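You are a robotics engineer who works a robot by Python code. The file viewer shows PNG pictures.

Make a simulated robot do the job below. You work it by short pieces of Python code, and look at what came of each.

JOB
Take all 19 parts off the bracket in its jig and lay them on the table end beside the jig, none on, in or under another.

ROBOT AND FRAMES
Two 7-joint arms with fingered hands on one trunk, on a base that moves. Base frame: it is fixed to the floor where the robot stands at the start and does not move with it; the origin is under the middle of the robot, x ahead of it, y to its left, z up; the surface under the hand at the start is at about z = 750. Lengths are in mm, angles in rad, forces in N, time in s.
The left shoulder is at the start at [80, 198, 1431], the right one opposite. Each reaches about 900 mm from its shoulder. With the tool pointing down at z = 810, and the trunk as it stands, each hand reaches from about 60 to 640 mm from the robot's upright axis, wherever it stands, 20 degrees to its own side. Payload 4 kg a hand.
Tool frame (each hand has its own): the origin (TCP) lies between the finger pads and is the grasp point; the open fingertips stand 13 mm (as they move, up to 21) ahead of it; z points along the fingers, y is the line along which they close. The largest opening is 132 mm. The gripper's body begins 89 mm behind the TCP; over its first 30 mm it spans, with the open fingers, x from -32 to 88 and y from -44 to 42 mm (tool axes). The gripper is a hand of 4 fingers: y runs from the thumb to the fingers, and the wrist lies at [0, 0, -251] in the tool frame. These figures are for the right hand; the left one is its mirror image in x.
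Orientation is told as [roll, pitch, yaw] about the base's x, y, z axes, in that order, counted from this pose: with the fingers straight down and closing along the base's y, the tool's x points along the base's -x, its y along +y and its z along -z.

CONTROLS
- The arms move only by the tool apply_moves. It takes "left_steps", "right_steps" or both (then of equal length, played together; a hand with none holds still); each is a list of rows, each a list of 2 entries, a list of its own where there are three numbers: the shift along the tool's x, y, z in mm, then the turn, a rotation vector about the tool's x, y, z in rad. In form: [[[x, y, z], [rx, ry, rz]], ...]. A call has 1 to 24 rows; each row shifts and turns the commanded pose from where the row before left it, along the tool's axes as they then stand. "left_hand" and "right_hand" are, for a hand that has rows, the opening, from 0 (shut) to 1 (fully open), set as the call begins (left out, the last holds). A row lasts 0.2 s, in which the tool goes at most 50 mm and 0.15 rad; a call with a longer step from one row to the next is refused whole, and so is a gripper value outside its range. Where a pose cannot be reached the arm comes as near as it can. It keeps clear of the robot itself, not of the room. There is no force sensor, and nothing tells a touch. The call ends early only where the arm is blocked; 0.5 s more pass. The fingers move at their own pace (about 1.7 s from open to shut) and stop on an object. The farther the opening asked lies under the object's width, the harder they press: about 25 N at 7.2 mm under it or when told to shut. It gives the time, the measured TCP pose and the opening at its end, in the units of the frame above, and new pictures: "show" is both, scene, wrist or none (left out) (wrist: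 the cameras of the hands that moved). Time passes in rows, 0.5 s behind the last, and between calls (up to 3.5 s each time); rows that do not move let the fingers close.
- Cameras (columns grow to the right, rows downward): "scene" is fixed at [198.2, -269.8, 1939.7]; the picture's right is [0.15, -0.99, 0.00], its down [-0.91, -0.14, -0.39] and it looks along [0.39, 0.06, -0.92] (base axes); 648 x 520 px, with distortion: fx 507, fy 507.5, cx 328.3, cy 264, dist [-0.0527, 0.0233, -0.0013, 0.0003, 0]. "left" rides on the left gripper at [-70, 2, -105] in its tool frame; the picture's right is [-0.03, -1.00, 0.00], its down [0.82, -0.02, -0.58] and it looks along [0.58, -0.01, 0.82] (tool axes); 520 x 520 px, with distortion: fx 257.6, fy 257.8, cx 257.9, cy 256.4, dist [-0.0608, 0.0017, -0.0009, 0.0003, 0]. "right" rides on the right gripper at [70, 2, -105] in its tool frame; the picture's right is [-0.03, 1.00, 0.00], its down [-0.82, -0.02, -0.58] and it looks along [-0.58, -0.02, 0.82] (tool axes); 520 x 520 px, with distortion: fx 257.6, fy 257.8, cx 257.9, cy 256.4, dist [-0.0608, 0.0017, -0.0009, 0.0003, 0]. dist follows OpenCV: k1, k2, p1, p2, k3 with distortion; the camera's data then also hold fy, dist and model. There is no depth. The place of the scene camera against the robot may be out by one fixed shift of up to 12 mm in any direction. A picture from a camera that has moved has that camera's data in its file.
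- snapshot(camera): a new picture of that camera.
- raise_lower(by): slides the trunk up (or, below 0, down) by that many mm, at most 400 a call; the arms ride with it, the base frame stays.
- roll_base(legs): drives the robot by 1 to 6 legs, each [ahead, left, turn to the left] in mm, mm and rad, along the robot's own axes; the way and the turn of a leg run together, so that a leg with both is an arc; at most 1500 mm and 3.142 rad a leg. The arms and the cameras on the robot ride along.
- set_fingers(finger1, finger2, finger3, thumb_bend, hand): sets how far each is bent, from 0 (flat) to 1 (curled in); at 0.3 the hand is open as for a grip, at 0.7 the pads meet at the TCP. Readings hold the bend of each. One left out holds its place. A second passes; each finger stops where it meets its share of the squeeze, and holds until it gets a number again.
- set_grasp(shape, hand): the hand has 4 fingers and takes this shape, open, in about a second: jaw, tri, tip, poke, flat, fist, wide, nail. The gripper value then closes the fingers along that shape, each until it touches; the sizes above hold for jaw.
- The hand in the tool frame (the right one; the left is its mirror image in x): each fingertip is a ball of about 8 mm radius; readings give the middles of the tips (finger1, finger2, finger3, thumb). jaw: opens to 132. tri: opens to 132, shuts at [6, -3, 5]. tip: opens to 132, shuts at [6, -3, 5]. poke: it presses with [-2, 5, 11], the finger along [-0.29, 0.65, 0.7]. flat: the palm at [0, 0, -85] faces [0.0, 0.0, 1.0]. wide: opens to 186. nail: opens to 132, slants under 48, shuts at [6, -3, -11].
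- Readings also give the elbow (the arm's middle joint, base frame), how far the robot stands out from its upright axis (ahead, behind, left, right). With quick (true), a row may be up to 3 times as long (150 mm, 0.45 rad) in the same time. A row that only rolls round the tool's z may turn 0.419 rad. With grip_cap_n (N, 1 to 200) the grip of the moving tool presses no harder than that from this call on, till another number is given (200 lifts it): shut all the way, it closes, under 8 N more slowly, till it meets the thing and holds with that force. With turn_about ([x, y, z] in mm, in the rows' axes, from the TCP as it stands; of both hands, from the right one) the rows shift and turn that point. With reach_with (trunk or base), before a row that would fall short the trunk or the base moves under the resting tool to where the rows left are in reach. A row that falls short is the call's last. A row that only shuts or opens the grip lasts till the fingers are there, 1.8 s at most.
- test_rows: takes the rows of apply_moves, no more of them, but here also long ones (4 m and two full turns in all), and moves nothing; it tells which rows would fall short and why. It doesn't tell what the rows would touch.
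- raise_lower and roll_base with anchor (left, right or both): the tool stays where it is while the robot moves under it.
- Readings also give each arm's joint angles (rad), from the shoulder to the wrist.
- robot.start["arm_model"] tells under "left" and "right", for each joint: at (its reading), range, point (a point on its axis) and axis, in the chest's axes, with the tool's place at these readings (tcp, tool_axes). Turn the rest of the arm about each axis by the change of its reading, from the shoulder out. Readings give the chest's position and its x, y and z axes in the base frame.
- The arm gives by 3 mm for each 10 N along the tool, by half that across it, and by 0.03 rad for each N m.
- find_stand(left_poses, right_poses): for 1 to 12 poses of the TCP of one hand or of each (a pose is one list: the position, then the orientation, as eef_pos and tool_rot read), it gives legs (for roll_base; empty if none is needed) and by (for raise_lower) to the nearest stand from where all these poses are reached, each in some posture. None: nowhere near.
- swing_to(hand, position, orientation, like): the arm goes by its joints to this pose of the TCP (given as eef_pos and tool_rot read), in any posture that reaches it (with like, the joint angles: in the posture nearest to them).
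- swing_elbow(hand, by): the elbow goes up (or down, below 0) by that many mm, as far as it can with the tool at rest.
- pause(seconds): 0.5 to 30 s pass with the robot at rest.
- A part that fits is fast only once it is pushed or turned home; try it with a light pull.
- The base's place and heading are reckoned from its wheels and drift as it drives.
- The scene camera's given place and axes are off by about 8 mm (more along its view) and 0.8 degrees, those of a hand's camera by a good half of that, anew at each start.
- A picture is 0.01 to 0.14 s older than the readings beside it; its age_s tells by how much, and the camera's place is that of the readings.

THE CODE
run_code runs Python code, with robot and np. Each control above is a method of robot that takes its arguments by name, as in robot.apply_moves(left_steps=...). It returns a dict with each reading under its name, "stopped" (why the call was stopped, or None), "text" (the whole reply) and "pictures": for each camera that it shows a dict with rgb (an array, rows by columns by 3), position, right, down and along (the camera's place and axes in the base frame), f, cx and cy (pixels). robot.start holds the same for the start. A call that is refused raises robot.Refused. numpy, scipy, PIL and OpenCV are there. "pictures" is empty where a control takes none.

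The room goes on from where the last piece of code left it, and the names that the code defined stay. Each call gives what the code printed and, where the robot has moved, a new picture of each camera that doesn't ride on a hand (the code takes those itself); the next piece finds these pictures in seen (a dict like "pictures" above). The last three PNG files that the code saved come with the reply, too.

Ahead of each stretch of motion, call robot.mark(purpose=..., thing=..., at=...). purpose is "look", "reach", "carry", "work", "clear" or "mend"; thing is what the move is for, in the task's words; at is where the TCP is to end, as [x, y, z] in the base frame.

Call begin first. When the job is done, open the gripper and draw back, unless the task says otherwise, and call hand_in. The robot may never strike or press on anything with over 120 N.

Request:
begin()

```text
The code runs in /workdir/runs/start0.
time_s: 0.0
left_eef_pos: [311.8, 58.5, 999.2]
left_tool_rot: [0.0, 0.0, 0.0]
left_grip_width: 131.7
left_shape: jaw
left_bend: [0.3, 0.3, 0.3, 0.3]
left_fingertips: [[-17.6, 74.0, 4.6], [18.4, 74.2, 5.1], [18.2, -74.1, 4.8], [-18.8, -73.5, 4.9]]
left_joint angles: [-0.538, -0.874, 1.276, 1.51, 2.183, 2.464, -1.99]
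left_elbow: [53.6, 212.9, 1184.4]
right_eef_pos: [319.3, -329.7, 999.1]
right_tool_rot: [0.002, 0.0, -0.001]
right_grip_width: 131.9
right_shape: jaw
right_bend: [0.3, 0.3, 0.3, 0.3]
right_fingertips: [[18.9, 74.2, 4.7], [-18.3, 74.4, 5.2], [-18.0, -74.0, 4.7], [17.8, -74.2, 5.3]]
right_joint angles: [0.504, -0.691, 1.018, 1.684, 1.136, -2.686, -0.937]
right_elbow: [66.1, -184.5, 1153.1]
trunk travel left (down, up): [-840.0, 0.0]
robot x, y, heading: [2.9, 1.8, 0.002]
stands out: [407.0, 275.0, 342.0, 412.0]
chest position: [0.9, -1.2, 1430.7]
chest axes: [[1.0, 0.0, -0.0007], [0.0, 1.0, 0.0003], [0.0007, -0.0003, 1.0]]
at 0 s; pictures: scene
```

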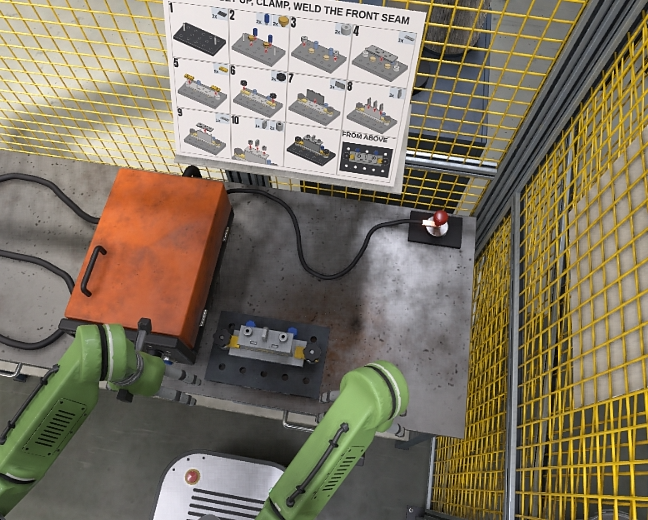

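```python
from PIL import Image
import cv2
print(robot.start.keys())
print(robot.start['pictures'].keys())
for k,v in robot.start['pictures']['scene'].items():
    if k!='rgb': print(k,v)
print(robot.start['arm_model'])
im=robot.start['pictures']['scene']['rgb']
def crop(im,x0,y0,x1,y1,s,name):
    c=Image.fromarray(im[y0:y1,x0:x1]).resize((int((x1-x0)*s),int((y1-y0)*s)),Image.LANCZOS); c.save(name)
crop(im,160,0,430,200,5,'poster.png')
crop(im,190,290,350,410,8,'jig.png')
l=robot.snapshot(camera='left'); r=robot.snapshot(camera='right')
print(l.keys(), l['text'])
Image.fromarray(np.hstack([l['pictures']['left']['rgb'],r['pictures']['right']['rgb']])).resize((1820,910),Image.LANCZOS).save('hands.png')
```

```text
dict_keys(['stopped', 'text', 'time_s', 'left_eef_pos', 'left_tool_rot', 'left_grip_width', 'left_shape', 'left_bend', 'left_fingertips', 'left_joint angles', 'left_elbow', 'right_eef_pos', 'right_tool_rot', 'right_grip_width', 'right_shape', 'right_bend', 'right_fingertips', 'right_joint angles', 'right_elbow', 'trunk travel left (down, up)', 'robot x, y, heading', 'stands out', 'chest position', 'chest axes', 'pictures', 'arm_model'])
dict_keys(['scene', 'right', 'left'])
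position [ 198.2 -269.8 1939.7]
right [ 0.1544 -0.988   0.    ]
down [-0.9091 -0.142  -0.3917]
along [ 0.387   0.0605 -0.9201]
f 507.0
cx 328.3
cy 264.0
fy 507.5
dist [-0.0527  0.0233 -0.0013  0.0003  0.    ]
model radial
age_s 0.043
{'left': {'at': [-0.53791, -0.87424, 1.27601, 1.50988, 2.18411, 2.46458, -1.99037], 'range': [[-1.8675, 1.8675], [-1.15192, 2.16421], [-0.45379, 1.65806], [0.03491, 2.56563], [-2.86234, 2.86234], [-2.86234, 2.86234], [-3.00197, 3.00197]], 'point': [[79.0, 198.1, 100.2], [79.0, 198.0, 0.1], [-31.5, 264.0, -107.7], [53.4, 213.3, -248.1], [142.8, 160.0, -249.4], [310.7, 59.8, -179.9], [310.7, 59.8, -249.9]], 'axis': [[-0.0007, 0.0003, 1.0], [-0.5123, -0.8588, -0.0001], [-0.5123, -0.8588, -0.0001], [-0.5123, -0.8588, -0.0001], [-0.8091, 0.4827, -0.335], [-0.3531, 0.791, 0.4996], [-0.0007, 0.0004, 1.0]], 'slides': [False, False, False, False, False, False, False], 'tcp': [310.9, 59.7, -431.2], 'tool_axes': [[-1.0, 0.0, -0.0007], [0.0, 1.0, -0.0004], [0.0007, -0.0004, -1.0]]}, 'right': {'at': [0.5037, -0.69115, 1.01665, 1.68389, 1.13673, -2.68606, -0.93742], 'range': [[-1.8675, 1.8675], [-1.15192, 2.16421], [-0.45379, 1.65806], [0.03491, 2.56563], [-2.86234, 2.86234], [-2.86234, 2.86234], [-3.00197, 3.00197]], 'point': [[79.0, -197.0, 100.3], [79.0, -197.0, 0.3], [-14.7, -145.4, -129.2], [62.4, -187.9, -276.7], [153.2, -237.9, -267.8], [317.7, -328.5, -179.6], [317.8, -328.6, -249.6]], 'axis': [[0.0007, -0.0003, -1.0], [-0.4826, -0.8758, 0.0], [-0.4826, -0.8758, 0.0], [-0.4826, -0.8758, 0.0], [0.7926, -0.4368, 0.4254], [0.5134, -0.6987, -0.4983], [0.0021, -0.0012, -1.0]], 'slides': [False, False, False, False, False, False, False], 'tcp': [318.2, -328.8, -430.9], 'tool_axes': [[-1.0, 0.0003, -0.0021], [0.0003, 1.0, -0.0012], [0.0021, -0.0012, -1.0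]]}}
dict_keys(['stopped', 'text', 'taken', 'pictures']) taken
at 0 s; pictures: poster.png, jig.png, hands.png
```

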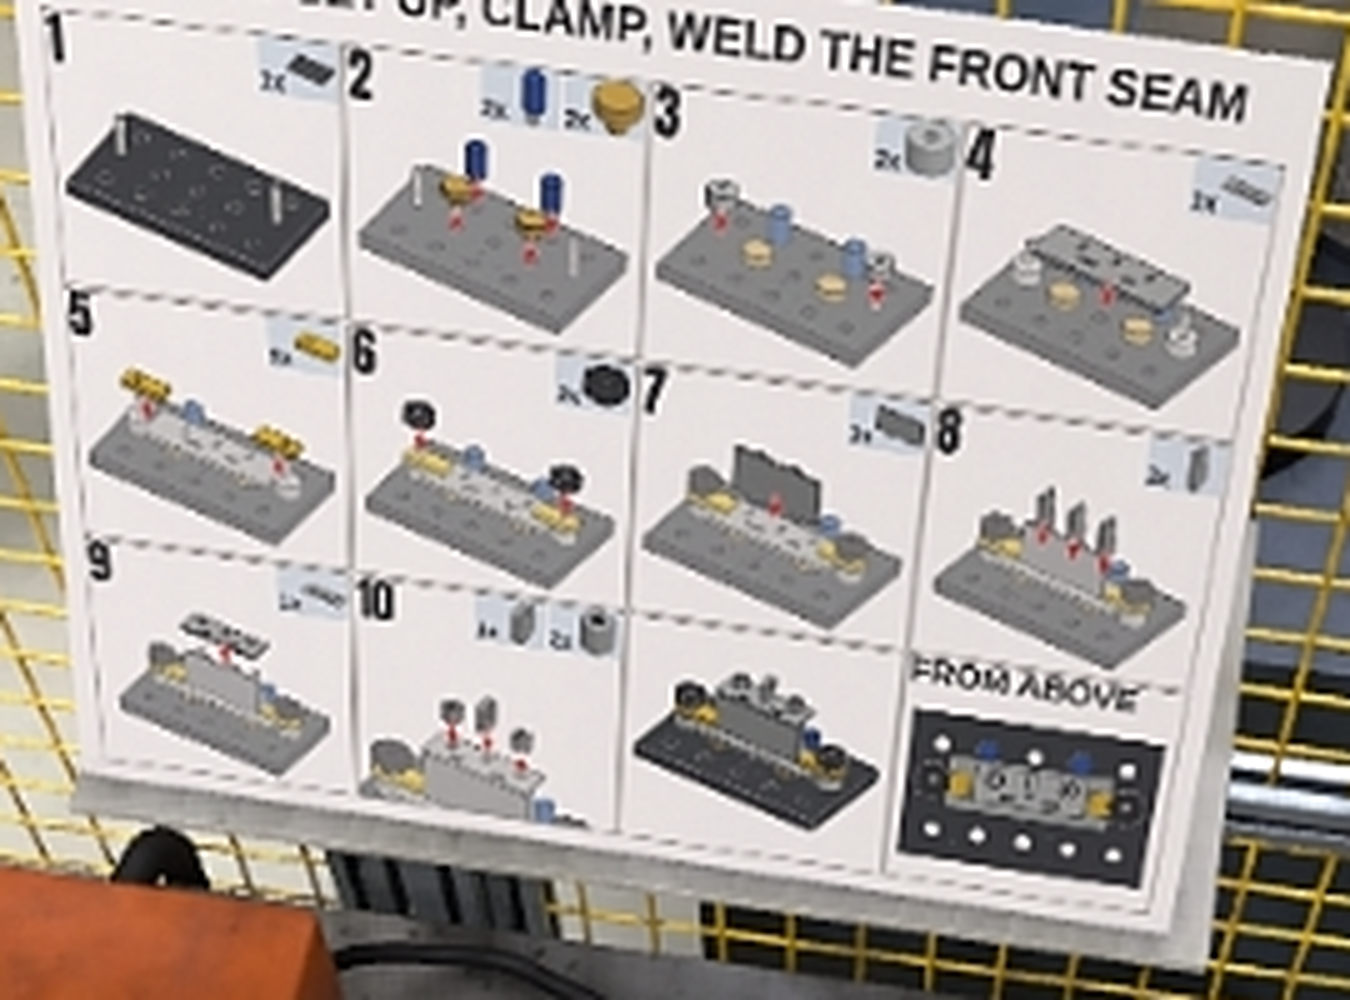

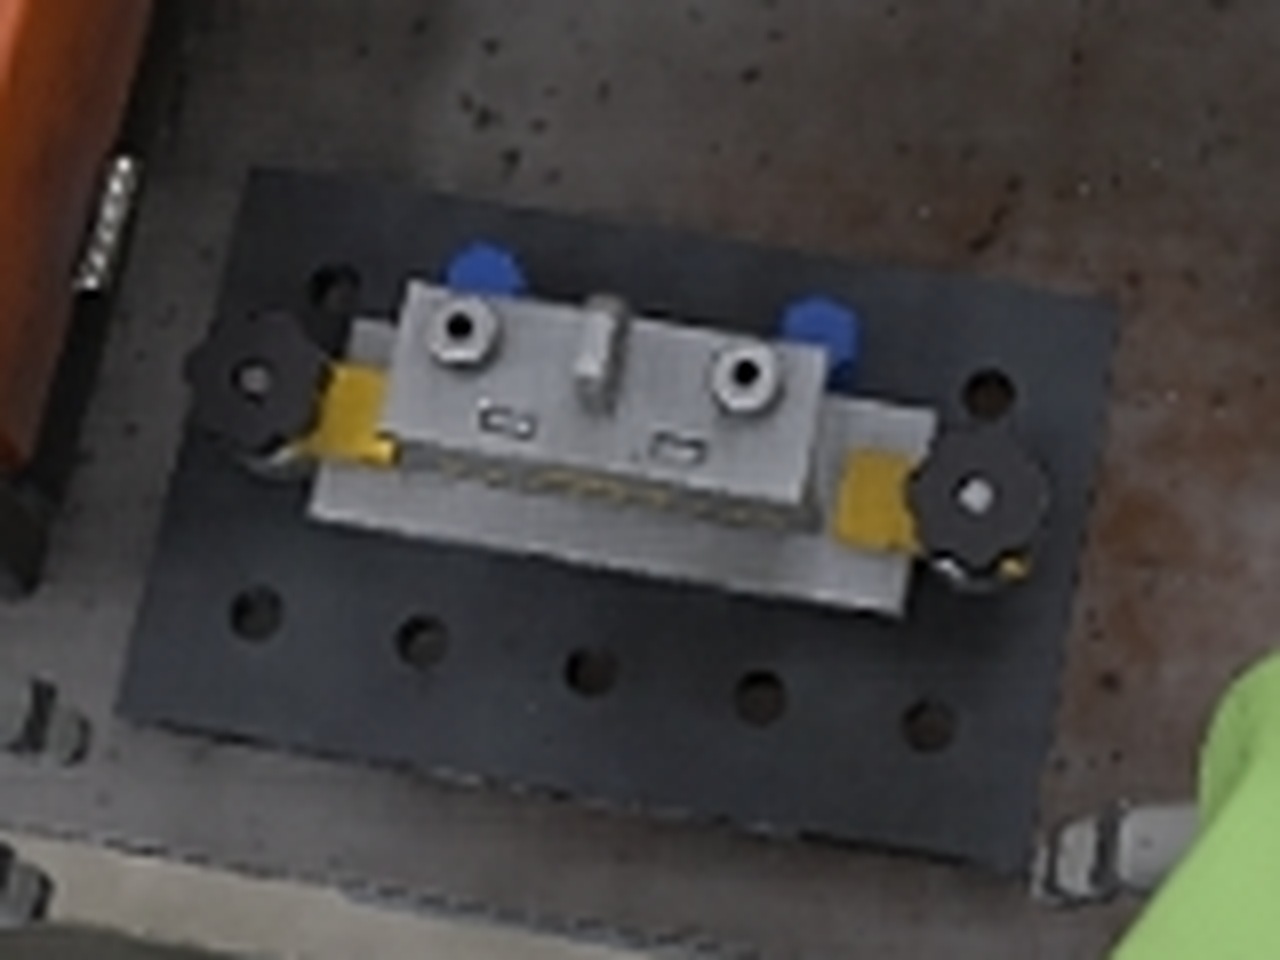

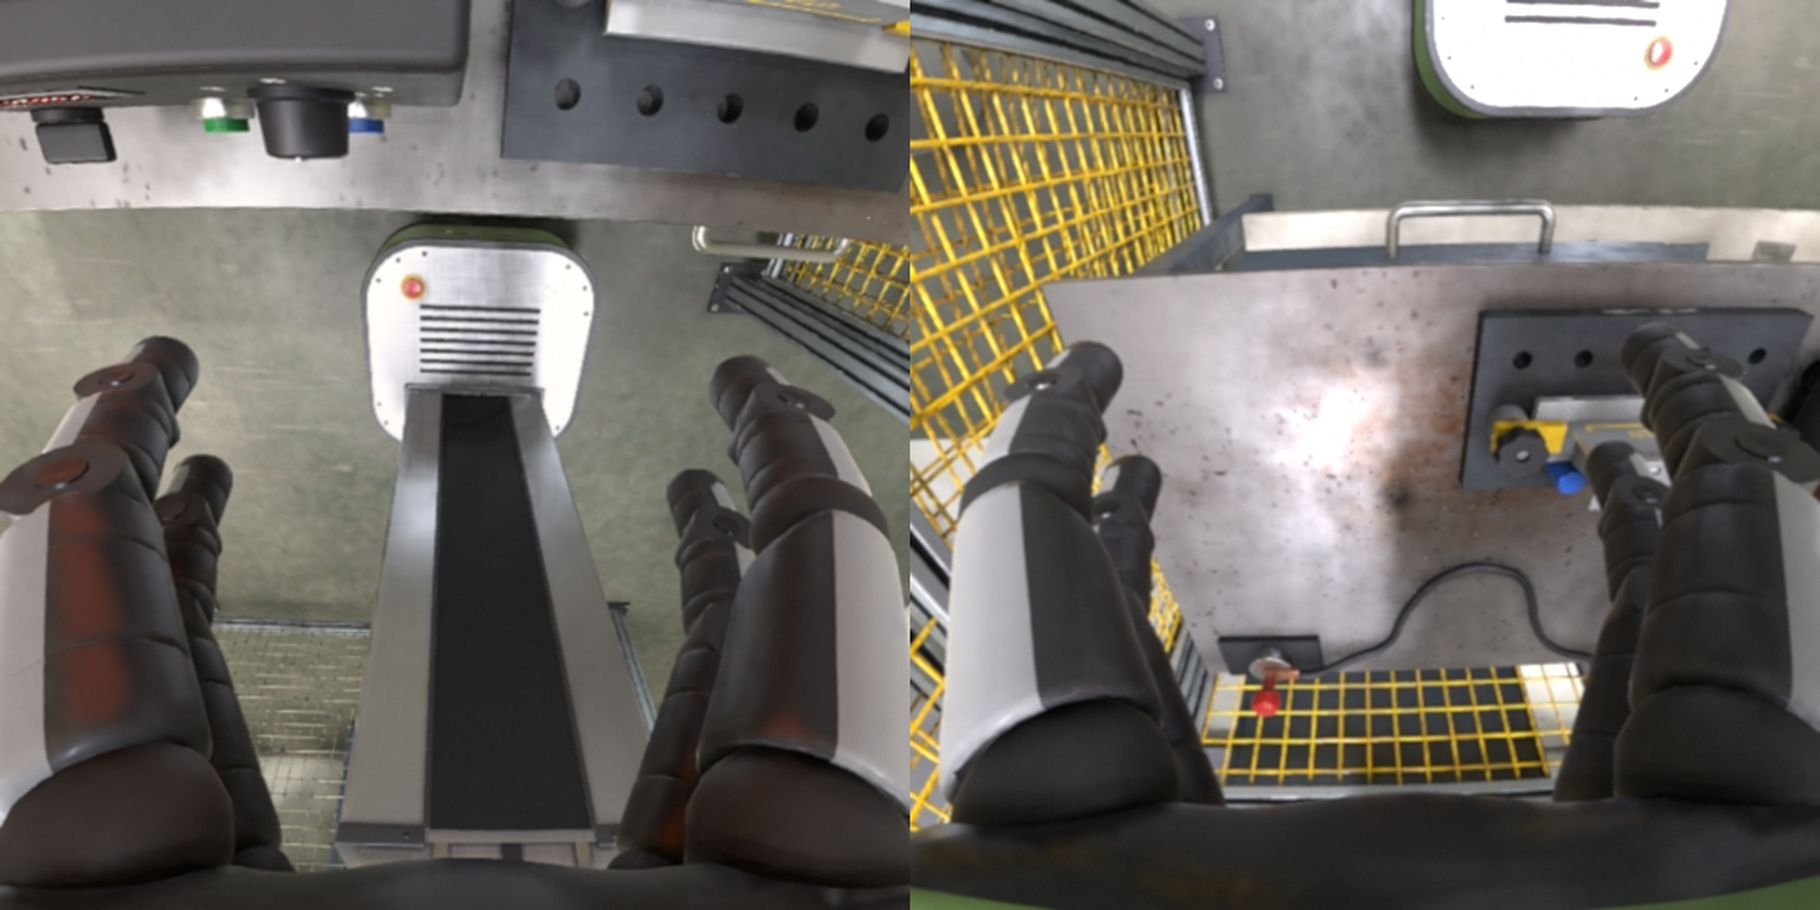

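```python
from scipy.spatial.transform import Rotation as Rot
def cam_K(c): return np.array([[c['f'],0,c['cx']],[0,c.get('fy',c['f']),c['cy']],[0,0,1.]])
def cam_R(c): return np.array([c['right'],c['down'],c['along']],float)  # rows
def ray(c,uv):
    uv=np.array(uv,float).reshape(-1,1,2)
    n=cv2.undistortPointsIter(uv,cam_K(c),np.array(c['dist'],float),None,None,(cv2.TERM_CRITERIA_COUNT|cv2.TERM_CRITERIA_EPS,50,1e-9)).reshape(-1,2)
    d=np.c_[n,np.ones(len(n))]@cam_R(c)
    return d/np.linalg.norm(d,axis=1,keepdims=True)
def onz(c,uv,z):
    d=ray(c,uv); p=np.array(c['position'],float)
    return p+d*((z-p[2])/d[:,2:3])
def proj(c,P):
    P=np.array(P,float).reshape(-1,3)
    q=(P-np.array(c['position'],float))@cam_R(c).T
    x=q[:,0]/q[:,2]; y=q[:,1]/q[:,2]
    k1,k2,p1,p2,k3=c['dist']; r2=x*x+y*y; f=1+k1*r2+k2*r2**2+k3*r2**3
    xd=x*f+2*p1*x*y+p2*(r2+2*x*x); yd=y*f+p1*(r2+2*y*y)+2*p2*x*y
    return np.c_[c['f']*xd+c['cx'],c.get('fy',c['f'])*yd+c['cy']]
S0=robot.start['pictures']['scene']; L0=l['pictures']['left']; R0=r['pictures']['right']
for c in (L0,R0): print({k:v for k,v in c.items() if k!='rgb'})
ims=[robot.snapshot(camera='scene')['pictures']['scene']['rgb'].astype(float) for i in range(6)]
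print([np.abs(i-ims[0]).mean() for i in ims])
av=np.mean(ims,0).astype(np.uint8)
crop(av,165,0,300,90,10,'p1.png')
crop(av,285,10,420,100,10,'p2.png')
crop(av,170,70,410,190,6,'p3.png')
print(onz(S0,[[221,311],[329,327],[319,399],[205,379]],765))
print(onz(S0,[[470,218],[465,436],[380,420],[235,190],[320,278]],750))
```

```text
{'position': array([ 382.6,   60.8, 1103. ]), 'right': array([ 2.570e-02, -9.997e-01,  1.000e-04]), 'down': array([-0.8146, -0.0209,  0.5797]), 'along': array([-0.5795, -0.0149, -0.8148]), 'f': 257.6, 'cx': 257.9, 'cy': 256.4, 'fy': 257.8, 'dist': array([-0.0608,  0.0017, -0.0009,  0.0003,  0.    ]), 'model': 'radial', 'age_s': 0.04}
{'position': array([ 251.9, -327. , 1103.3]), 'right': array([2.520e-02, 9.997e-01, 2.000e-04]), 'down': array([ 0.8156, -0.0207,  0.5782]), 'along': array([ 0.578 , -0.0143, -0.8159]), 'f': 257.6, 'cx': 257.9, 'cy': 256.4, 'fy': 257.8, 'dist': array([-0.0608,  0.0017, -0.0009,  0.0003,  0.    ]), 'model': 'radial', 'age_s': 0.026}
[np.float64(0.0), np.float64(0.8033287828426717), np.float64(0.8007478632478633), np.float64(0.8021773108578664), np.float64(0.8031071937321937), np.float64(0.8015224358974359)]
[[ 529.41553628   45.90626214  765.        ]
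 [ 530.69574655 -219.49323169  765.        ]
 [ 360.02802556 -223.06427139  765.        ]
 [ 363.15262751   44.32172229  765.        ]]
[[ 888.14878711 -543.93710731  750.        ]
 [ 330.90633559 -559.98924388  750.        ]
 [ 337.07642498 -366.65051206  750.        ]
 [ 875.65717496   93.57768128  750.        ]
 [ 657.4988539  -176.81411341  750.        ]]
at 0 s; pictures: p1.png, p2.png, p3.png
```

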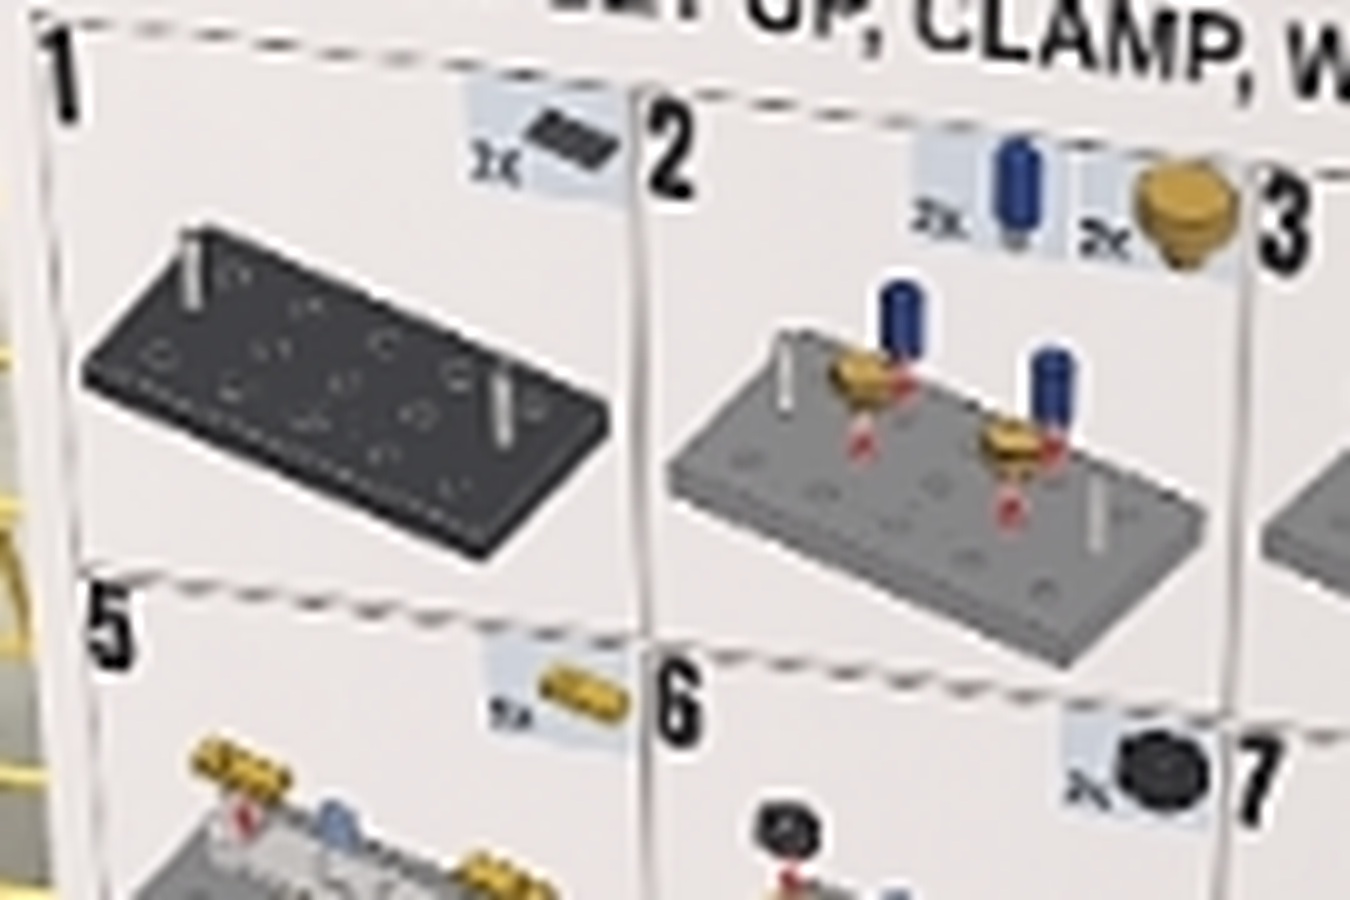

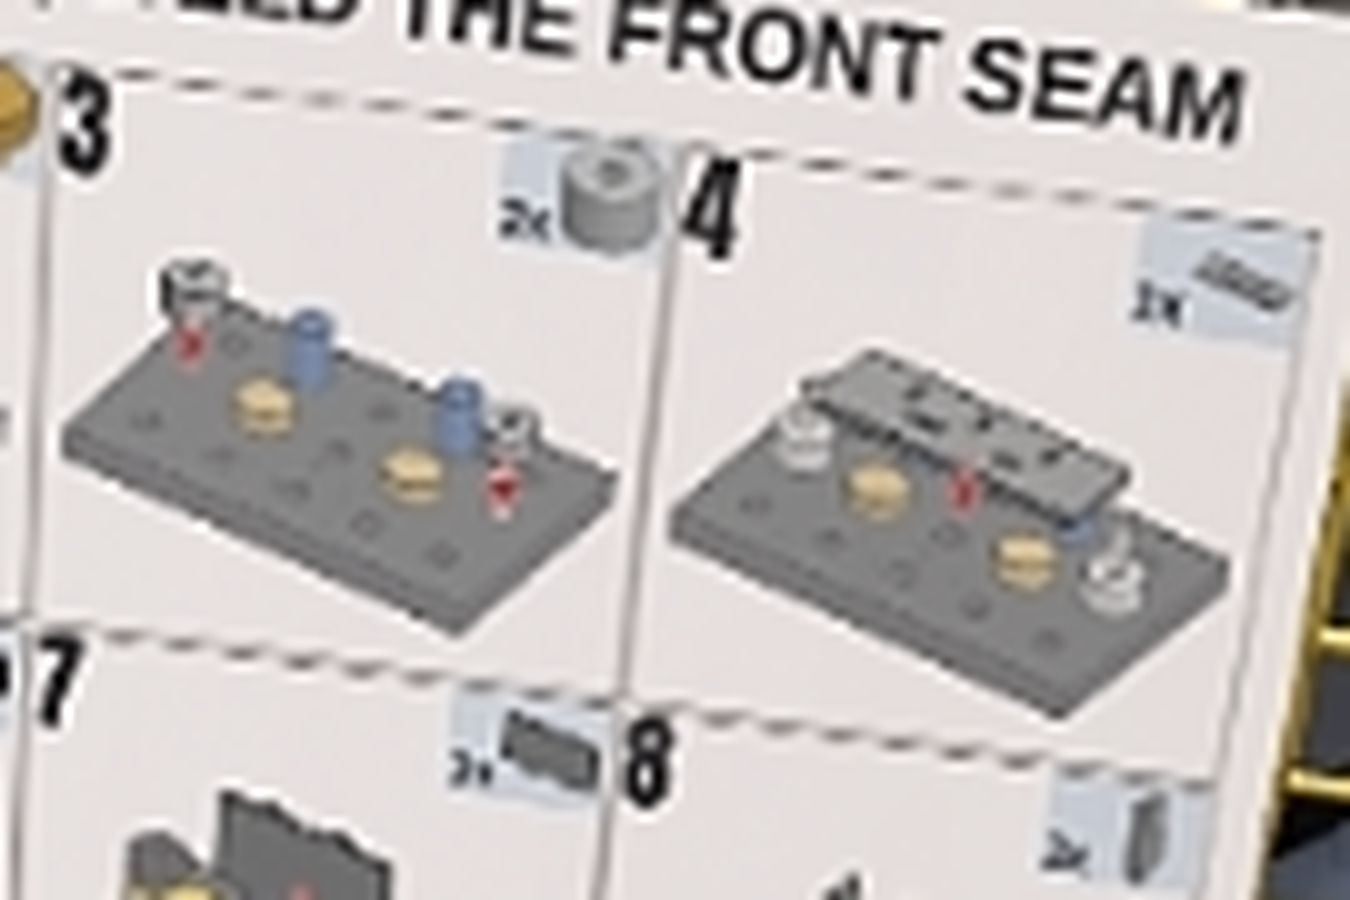

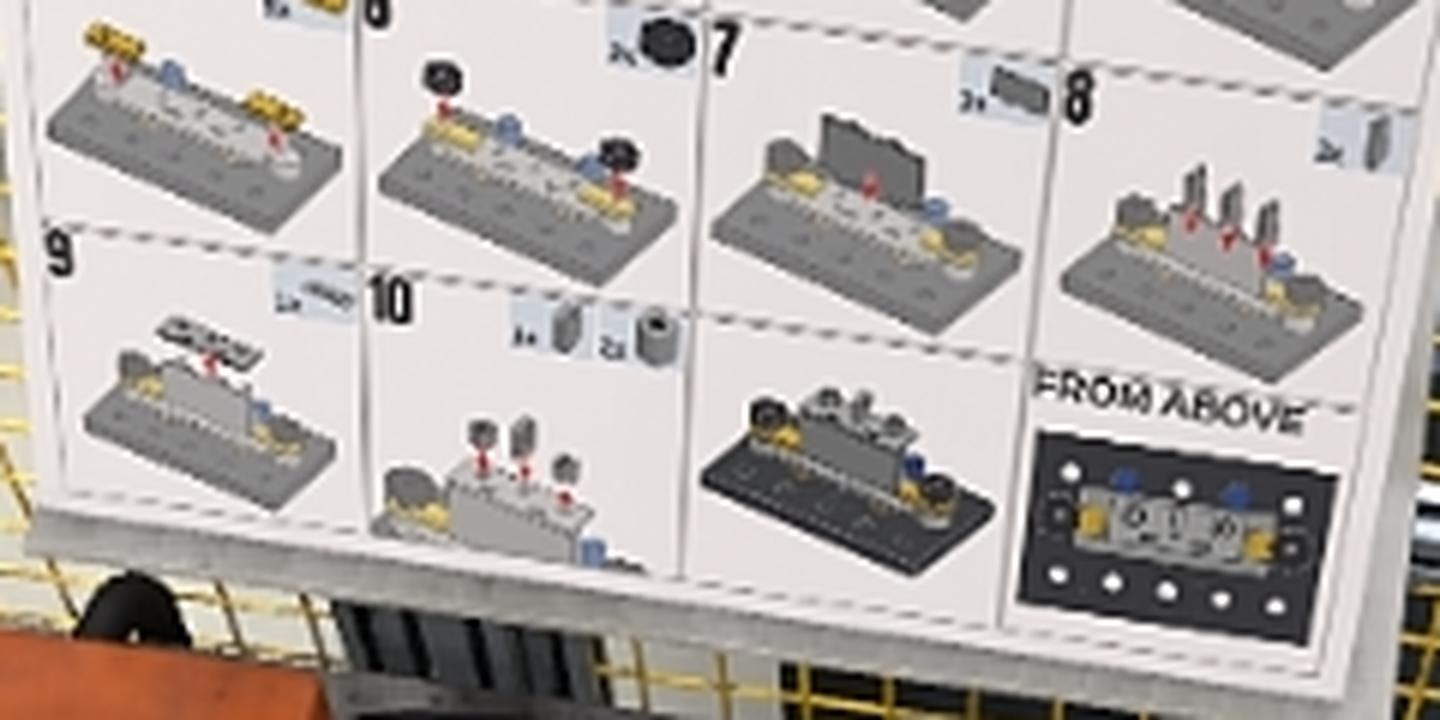

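```python
def grid_crop(im,x0,y0,x1,y1,s,name,step=10,gamma=1.0,pts=None):
    from PIL import ImageDraw
    a=im[y0:y1,x0:x1].astype(float)
    if gamma!=1: a=255*(a/255)**gamma
    c=Image.fromarray(a.astype(np.uint8)).resize((int((x1-x0)*s),int((y1-y0)*s)),Image.BICUBIC)
    d=ImageDraw.Draw(c)
    for x in range((x0//step+1)*step,x1,step):
        X=(x-x0+.5)*s; d.line([X,0,X,8],fill=(255,0,0)); d.text((X-8,10),str(x),fill=(255,255,0))
    for y in range((y0//step+1)*step,y1,step):
        Y=(y-y0+.5)*s; d.line([0,Y,8,Y],fill=(255,0,0)); d.text((10,Y-5),str(y),fill=(255,255,0))
    if pts is not None:
        for p in np.array(pts).reshape(-1,2):
            X=(p[0]-x0+.5)*s;Y=(p[1]-y0+.5)*s
            d.line([X-4,Y,X+4,Y],fill=(255,0,0)); d.line([X,Y-4,X,Y+4],fill=(255,0,0))
    c.save(name); return c
grid_crop(R0['rgb'],300,160,520,310,6,'r0.png',gamma=.7)
grid_crop(L0['rgb'],270,0,520,130,5,'l0.png',gamma=.7)
grid_crop(av,195,300,345,405,9,'s0.png',gamma=.7)
```

```text
at 0 s; pictures: r0.png, l0.png, s0.png
```

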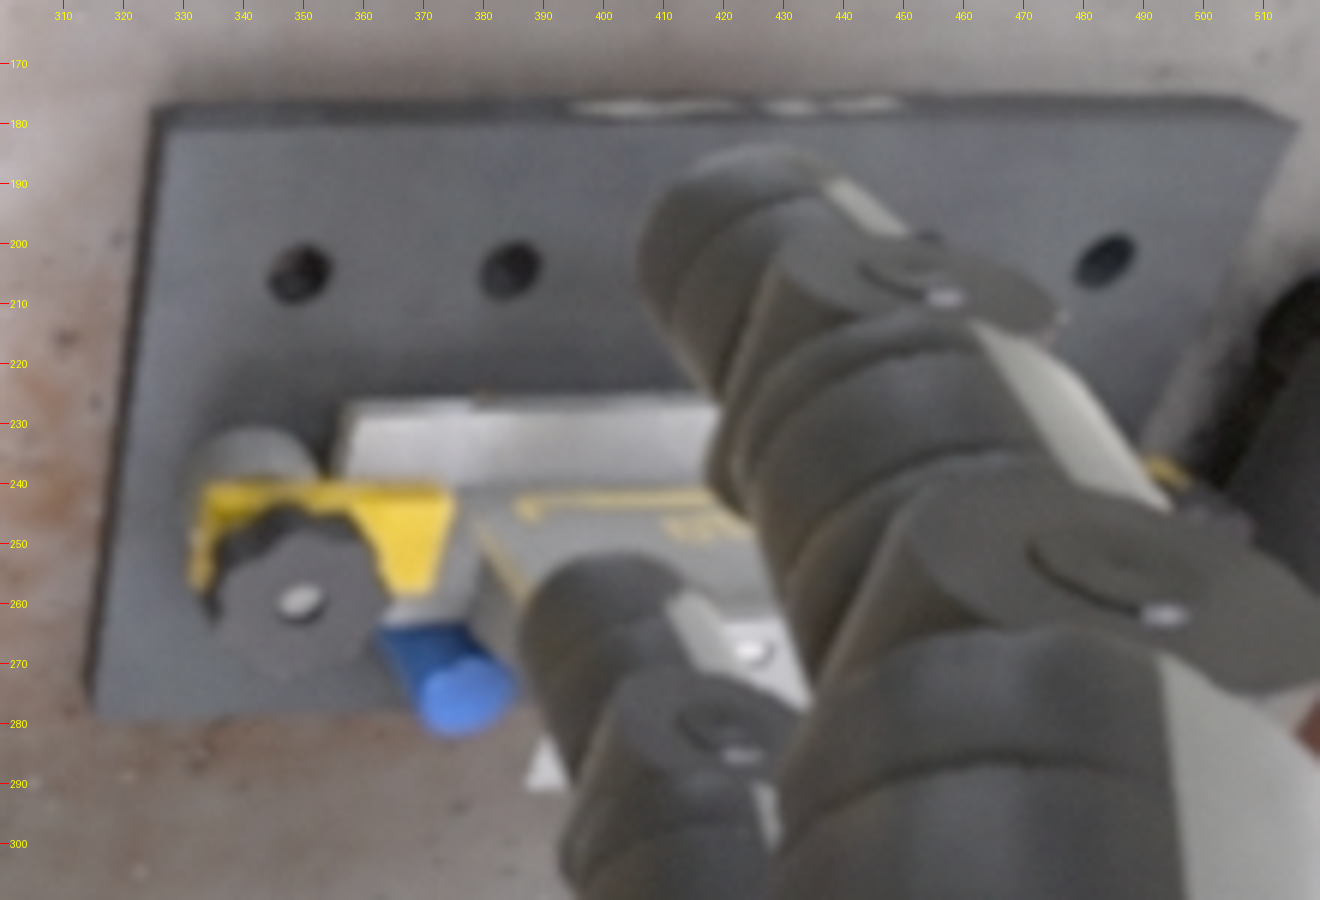

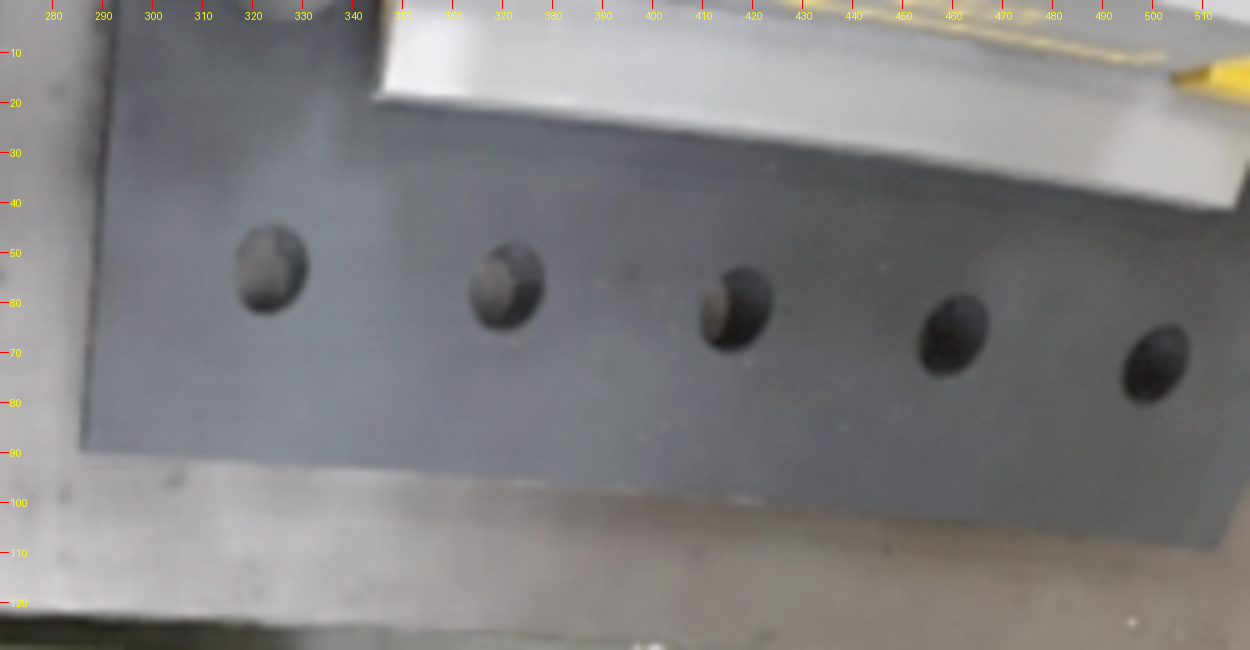

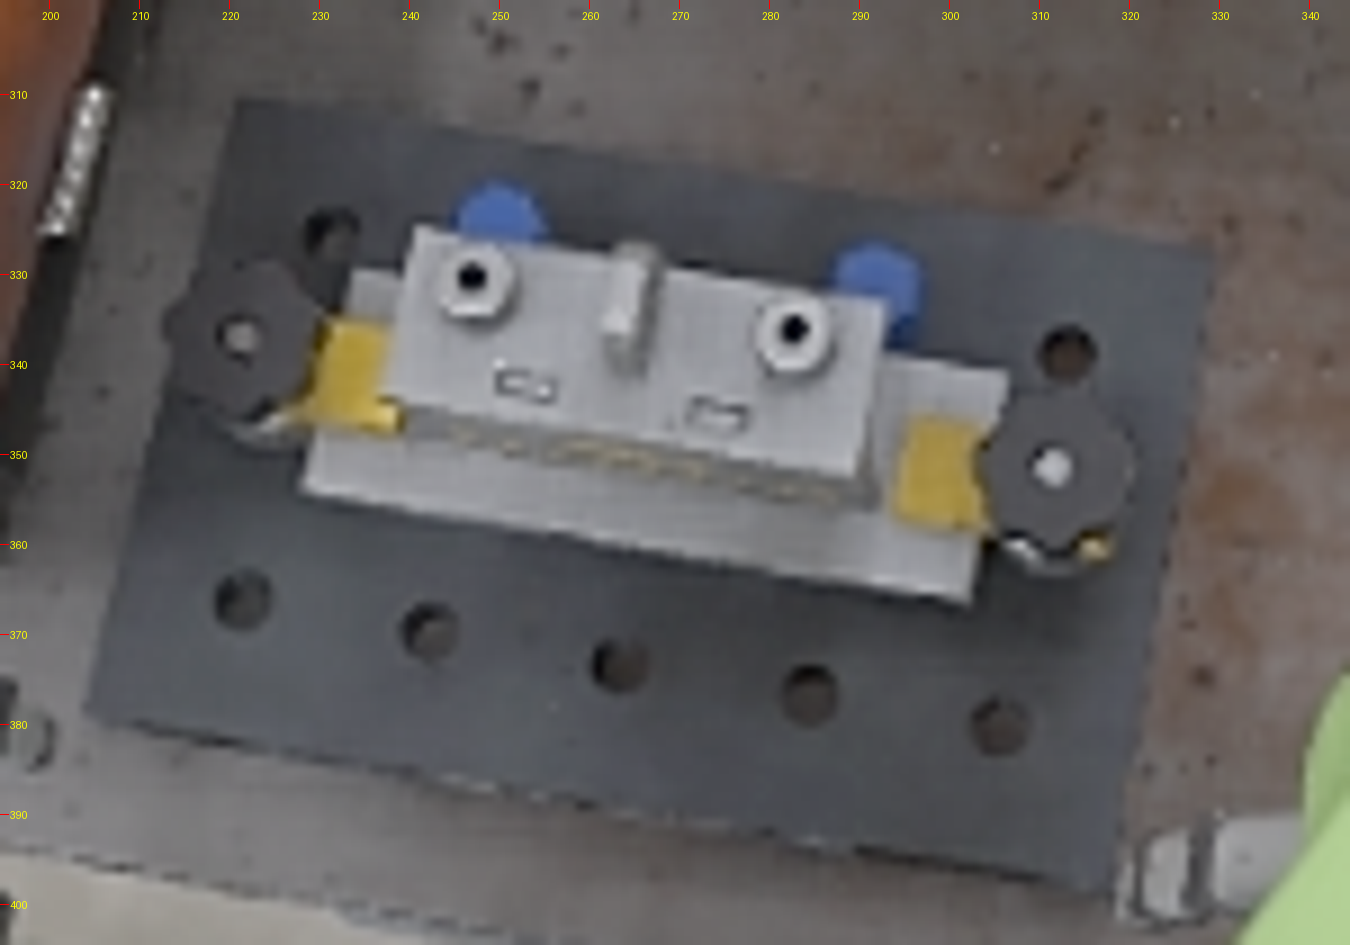

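```python
np.set_printoptions(precision=1,suppress=True,linewidth=160)
def tri(obs):
    A=np.zeros((3,3));b=np.zeros(3);rs=[]
    for c,uv in obs:
        d=ray(c,[uv])[0];p=np.array(c['position'],float);M=np.eye(3)-np.outer(d,d);A+=M;b+=M@p;rs.append((M,p))
    X=np.linalg.solve(A,b)
    return X,np.array([np.linalg.norm(M@(X-p)) for M,p in rs])
def cp(x,y,x0,y0,s): return (x/s+x0-.5,y/s+y0-.5)
r_=lambda x,y:cp(x,y,300,160,6); l_=lambda x,y:cp(x,y,270,0,5); s_=lambda x,y:cp(x,y,195,300,9)
F={'h1':[(R0,r_(1105,260)),(L0,l_(271,269)),(S0,s_(243,600))],
'h4':[(R0,r_(511,270)),(L0,l_(953,334)),(S0,s_(810,694))],
'h5':[(R0,r_(300,274)),(L0,l_(1155,364)),(S0,s_(1000,726))],
'cFL':[(R0,r_(1298,124)),(L0,l_(84,451)),(S0,s_(85,710))],
'cFR':[(R0,r_(166,130)),(L0,l_(1218,548)),(S0,s_(1113,888))],
'cBR':[(R0,r_(95,714)),(S0,s_(1216,243))],
'plFR':[(R0,r_(355,412)),(L0,l_(1233,207)),(S0,s_(968,600))],
'plFL':[(L0,l_(383,95)),(S0,s_(301,486))],
'studR':[(R0,r_(300,601)),(S0,s_(1053,467))],
'pinR':[(R0,r_(467,697)),(S0,s_(877,285))],
'topBR':[(R0,r_(526,789)),(S0,s_(886,300))],
'tabR':[(R0,r_(747,650)),(S0,s_(717,414))],
}
for k,v in F.items():
    print(k,*tri(v))
    if len(v)==3: print('    RL',*tri(v[:2]))
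```

```text
h1 [401.9   0.6 773. ] [ 4.9  9.  11.8]
    RL [404.2  -5.8 771.9] [3.5 3.5]
h4 [ 400.6 -148.4  778.8] [ 7.3  7.3 11.8]
    RL [ 403.6 -155.4  775.5] [2.9 2.9]
h5 [ 400.  -197.5  780.3] [ 8.   6.8 11.9]
    RL [ 403.3 -205.   776.2] [2.6 2.6]
cFL [368.1  36.1 769.2] [ 3.3  8.3 10.6]
    RL [370.   29.9 769.7] [2.7 2.7]
cFR [ 365.4 -232.4  780.5] [ 8.2  7.  12.4]
    RL [ 368.8 -240.3  776.1] [2.5 2.5]
cBR [ 534.6 -228.6  767.9] [8.3 8.3]
plFR [ 426.4 -185.7  799.4] [ 8.3  7.5 11.9]
    RL [ 430.  -193.4  795.3] [3.5 3.5]
plFL [422.9  -9.7 828.8] [5.4 5.4]
studR [ 459.  -198.3  816.1] [8.4 8.4]
pinR [ 502.3 -143.5  800.6] [7.5 7.5]
topBR [ 485.8 -152.9  852. ] [8.2 8.2]
tabR [ 451.6 -114.3  847.9] [5.9 5.9]
at 0 s; pictures: none, as the robot has not moved
```

```python
grid_crop(av,40,150,260,400,4,'w.png',gamma=.6)
grid_crop(av,290,170,540,460,3.5,'t.png',gamma=.8)
grid_crop(L0['rgb'],0,0,320,140,4,'l1.png',gamma=.7)
for z in (750,850,900,950,1000,1050): print(z,onz(S0,[[226,181],[191,345],[234,215],[194,362]],z)[:,:2].ravel())
```

```text
750 [899.9 124.7 438.9 101.5 799.8  78.7 400.1  84. ]
850 [840.9  91.5 418.7  70.3 749.2  49.4 383.1  54.2]
900 [811.4  74.9 408.6  54.7 724.   34.7 374.7  39.4]
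950 [782.   58.4 398.5  39.1 698.7  20.1 366.2  24.5]
1000 [752.5  41.8 388.3  23.5 673.4   5.4 357.7   9.6]
1050 [723.   25.2 378.2   7.9 648.1  -9.2 349.2  -5.2]
at 0 s; pictures: w.png, t.png, l1.png
```

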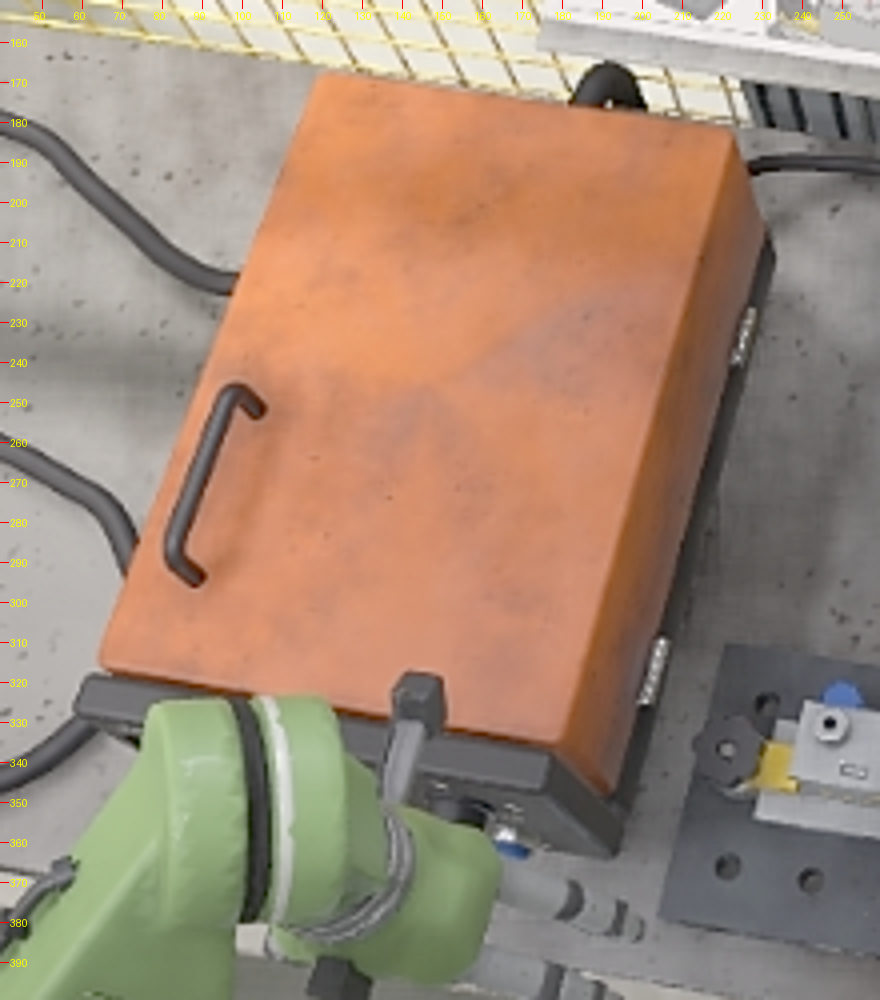

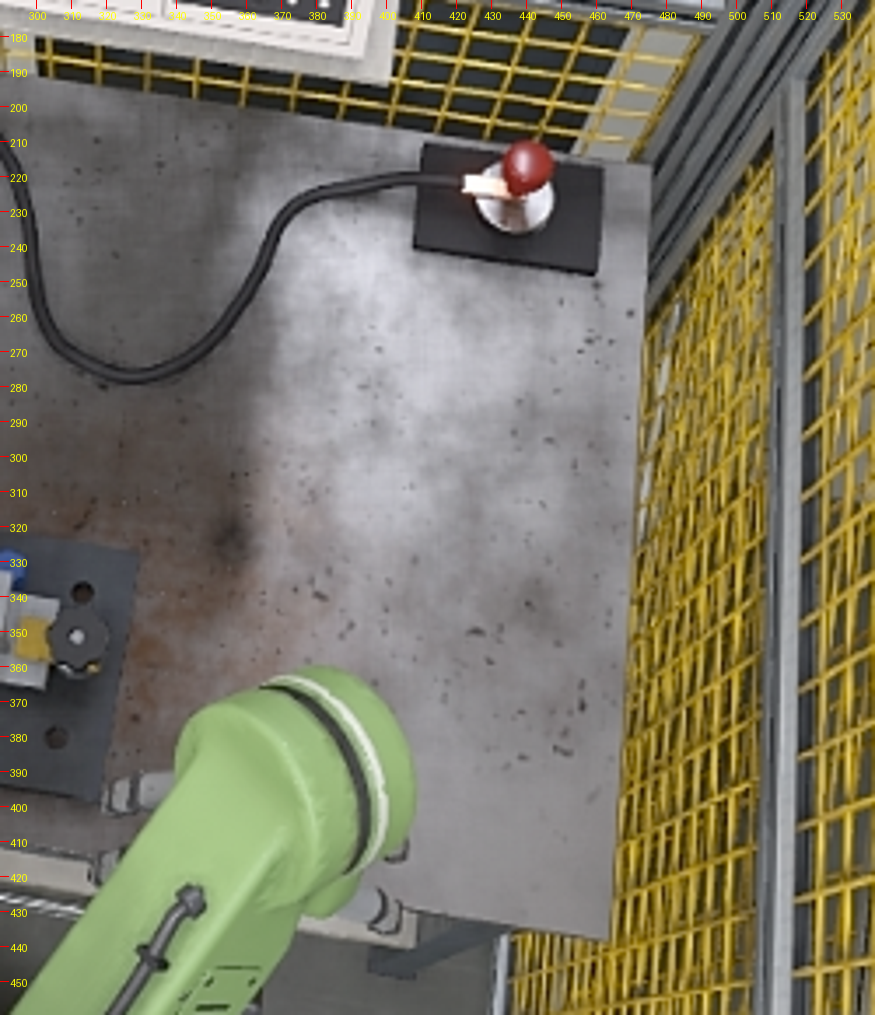

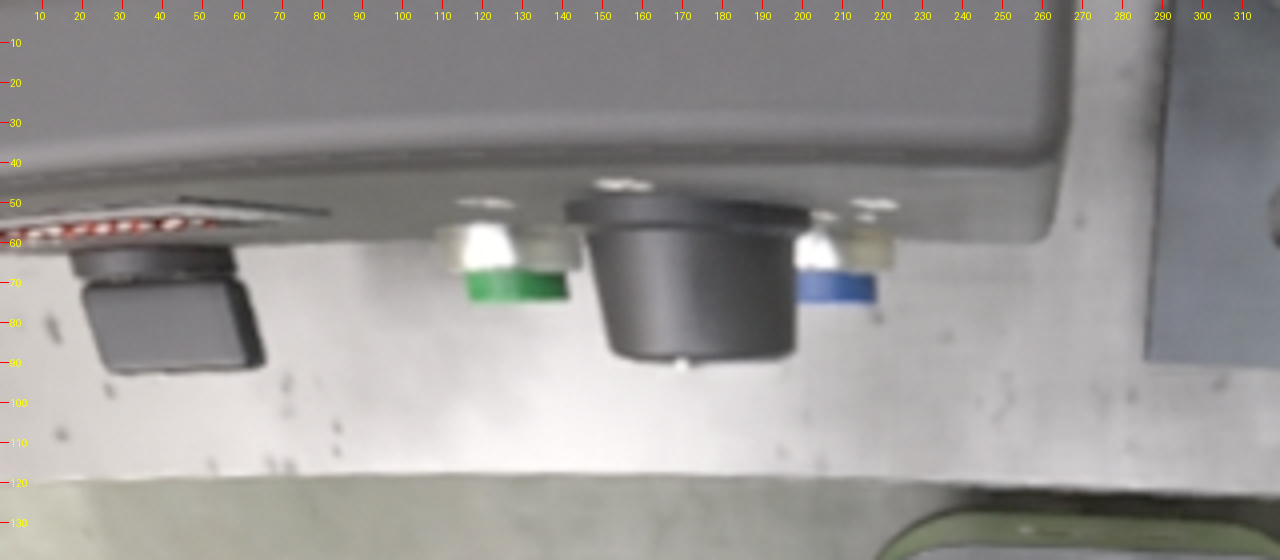

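```python
from scipy.spatial.transform import Slerp
RZ0=np.diag([-1.,1,-1])
def Rof(rpy): return Rot.from_euler('xyz',rpy).as_matrix()@RZ0
def rpy_of(R): return Rot.from_matrix(R@RZ0).as_euler('xyz')
def Ryaw(yaw,tx=0,ty=0):
    # yaw about base z, then turns about tool x / tool y
    return Rof([0,0,yaw])@Rot.from_rotvec([tx,ty,0]).as_matrix()
ST={'p':np.array(robot.start['right_eef_pos'],float),'R':Rof(robot.start['right_tool_rot']),'last':robot.start}
def meas(res=None):
    res=res or ST['last']; return np.array(res['right_eef_pos'],float),Rof(res['right_tool_rot'])
def rows_from(poses,p=None,R=None):
    p=ST['p'] if p is None else p; R=ST['R'] if R is None else R; rows=[]
    for q,Q in poses:
        rows.append([[float(v) for v in R.T@(q-p)],[float(v) for v in Rot.from_matrix(R.T@Q).as_rotvec()]]); p,R=q,Q
    return rows
def test(poses):
    t=robot.test_rows(right_steps=rows_from(poses)); return t['text']
for yaw in (0,np.pi/2,np.pi*0.65,-np.pi/2):
    print(yaw,test([(np.array([470,-140,900.]),Ryaw(yaw)),(np.array([453,0,900.]),Ryaw(yaw)),(np.array([453,0,815.]),Ryaw(yaw)),(np.array([453,-200,900.]),Ryaw(yaw)),(np.array([600,-300,765.]),Ryaw(yaw)),(np.array([600,-480,765.]),Ryaw(yaw)),(np.array([380,-480,765.]),Ryaw(yaw))]))
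```

```text
0 right hand would fall short: row 5, 6, 7 (row 5: the arm is stretched; short by 24.0 mm and 0.0 rad; another posture of the arm reaches the last pose; with reach_with the robot looks for a place from which the rows are in reach)
right fingertips at the last pose, as now bent (base frame): [[362.0, -406.0, 760.0], [398.0, -406.0, 760.0], [398.0, -554.0, 761.0], [362.0, -554.0, 761.0]]
1.5707963267948966 right hand would fall short: row 5, 6, 7 (row 5: joint 7 at its end (1 is at the shoulder); short by 23.0 mm and 0.0 rad; another posture of the arm reaches the last pose; with reach_with the robot looks for a place from which the rows are in reach)
right fingertips at the last pose, as now bent (base frame): [[306.0, -498.0, 761.0], [306.0, -462.0, 760.0], [454.0, -462.0, 761.0], [454.0, -498.0, 761.0]]
2.0420352248333655 right hand would fall short: row 5, 6, 7 (row 5: joint 7 at its end (1 is at the shoulder); short by 143.0 mm and 0.0 rad; another posture of the arm reaches the last pose; with reach_with the robot looks for a place from which the rows are in reach)
right fingertips at the last pose, as now bent (base frame): [[322.0, -530.0, 761.0], [306.0, -498.0, 761.0], [438.0, -430.0, 761.0], [454.0, -462.0, 761.0]]
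-1.5707963267948966 right hand would fall short: row 5, 6, 7 (row 5: the arm is stretched; short by 23.0 mm and 0.0 rad; another posture of the arm reaches the last pose; with reach_with the robot looks for a place from which the rows are in reach)
right fingertips at the last pose, as now bent (base frame): [[454.0, -462.0, 761.0], [454.0, -498.0, 761.0], [306.0, -498.0, 761.0], [306.0, -462.0, 760.0]]
at 0 s; pictures: scene
```

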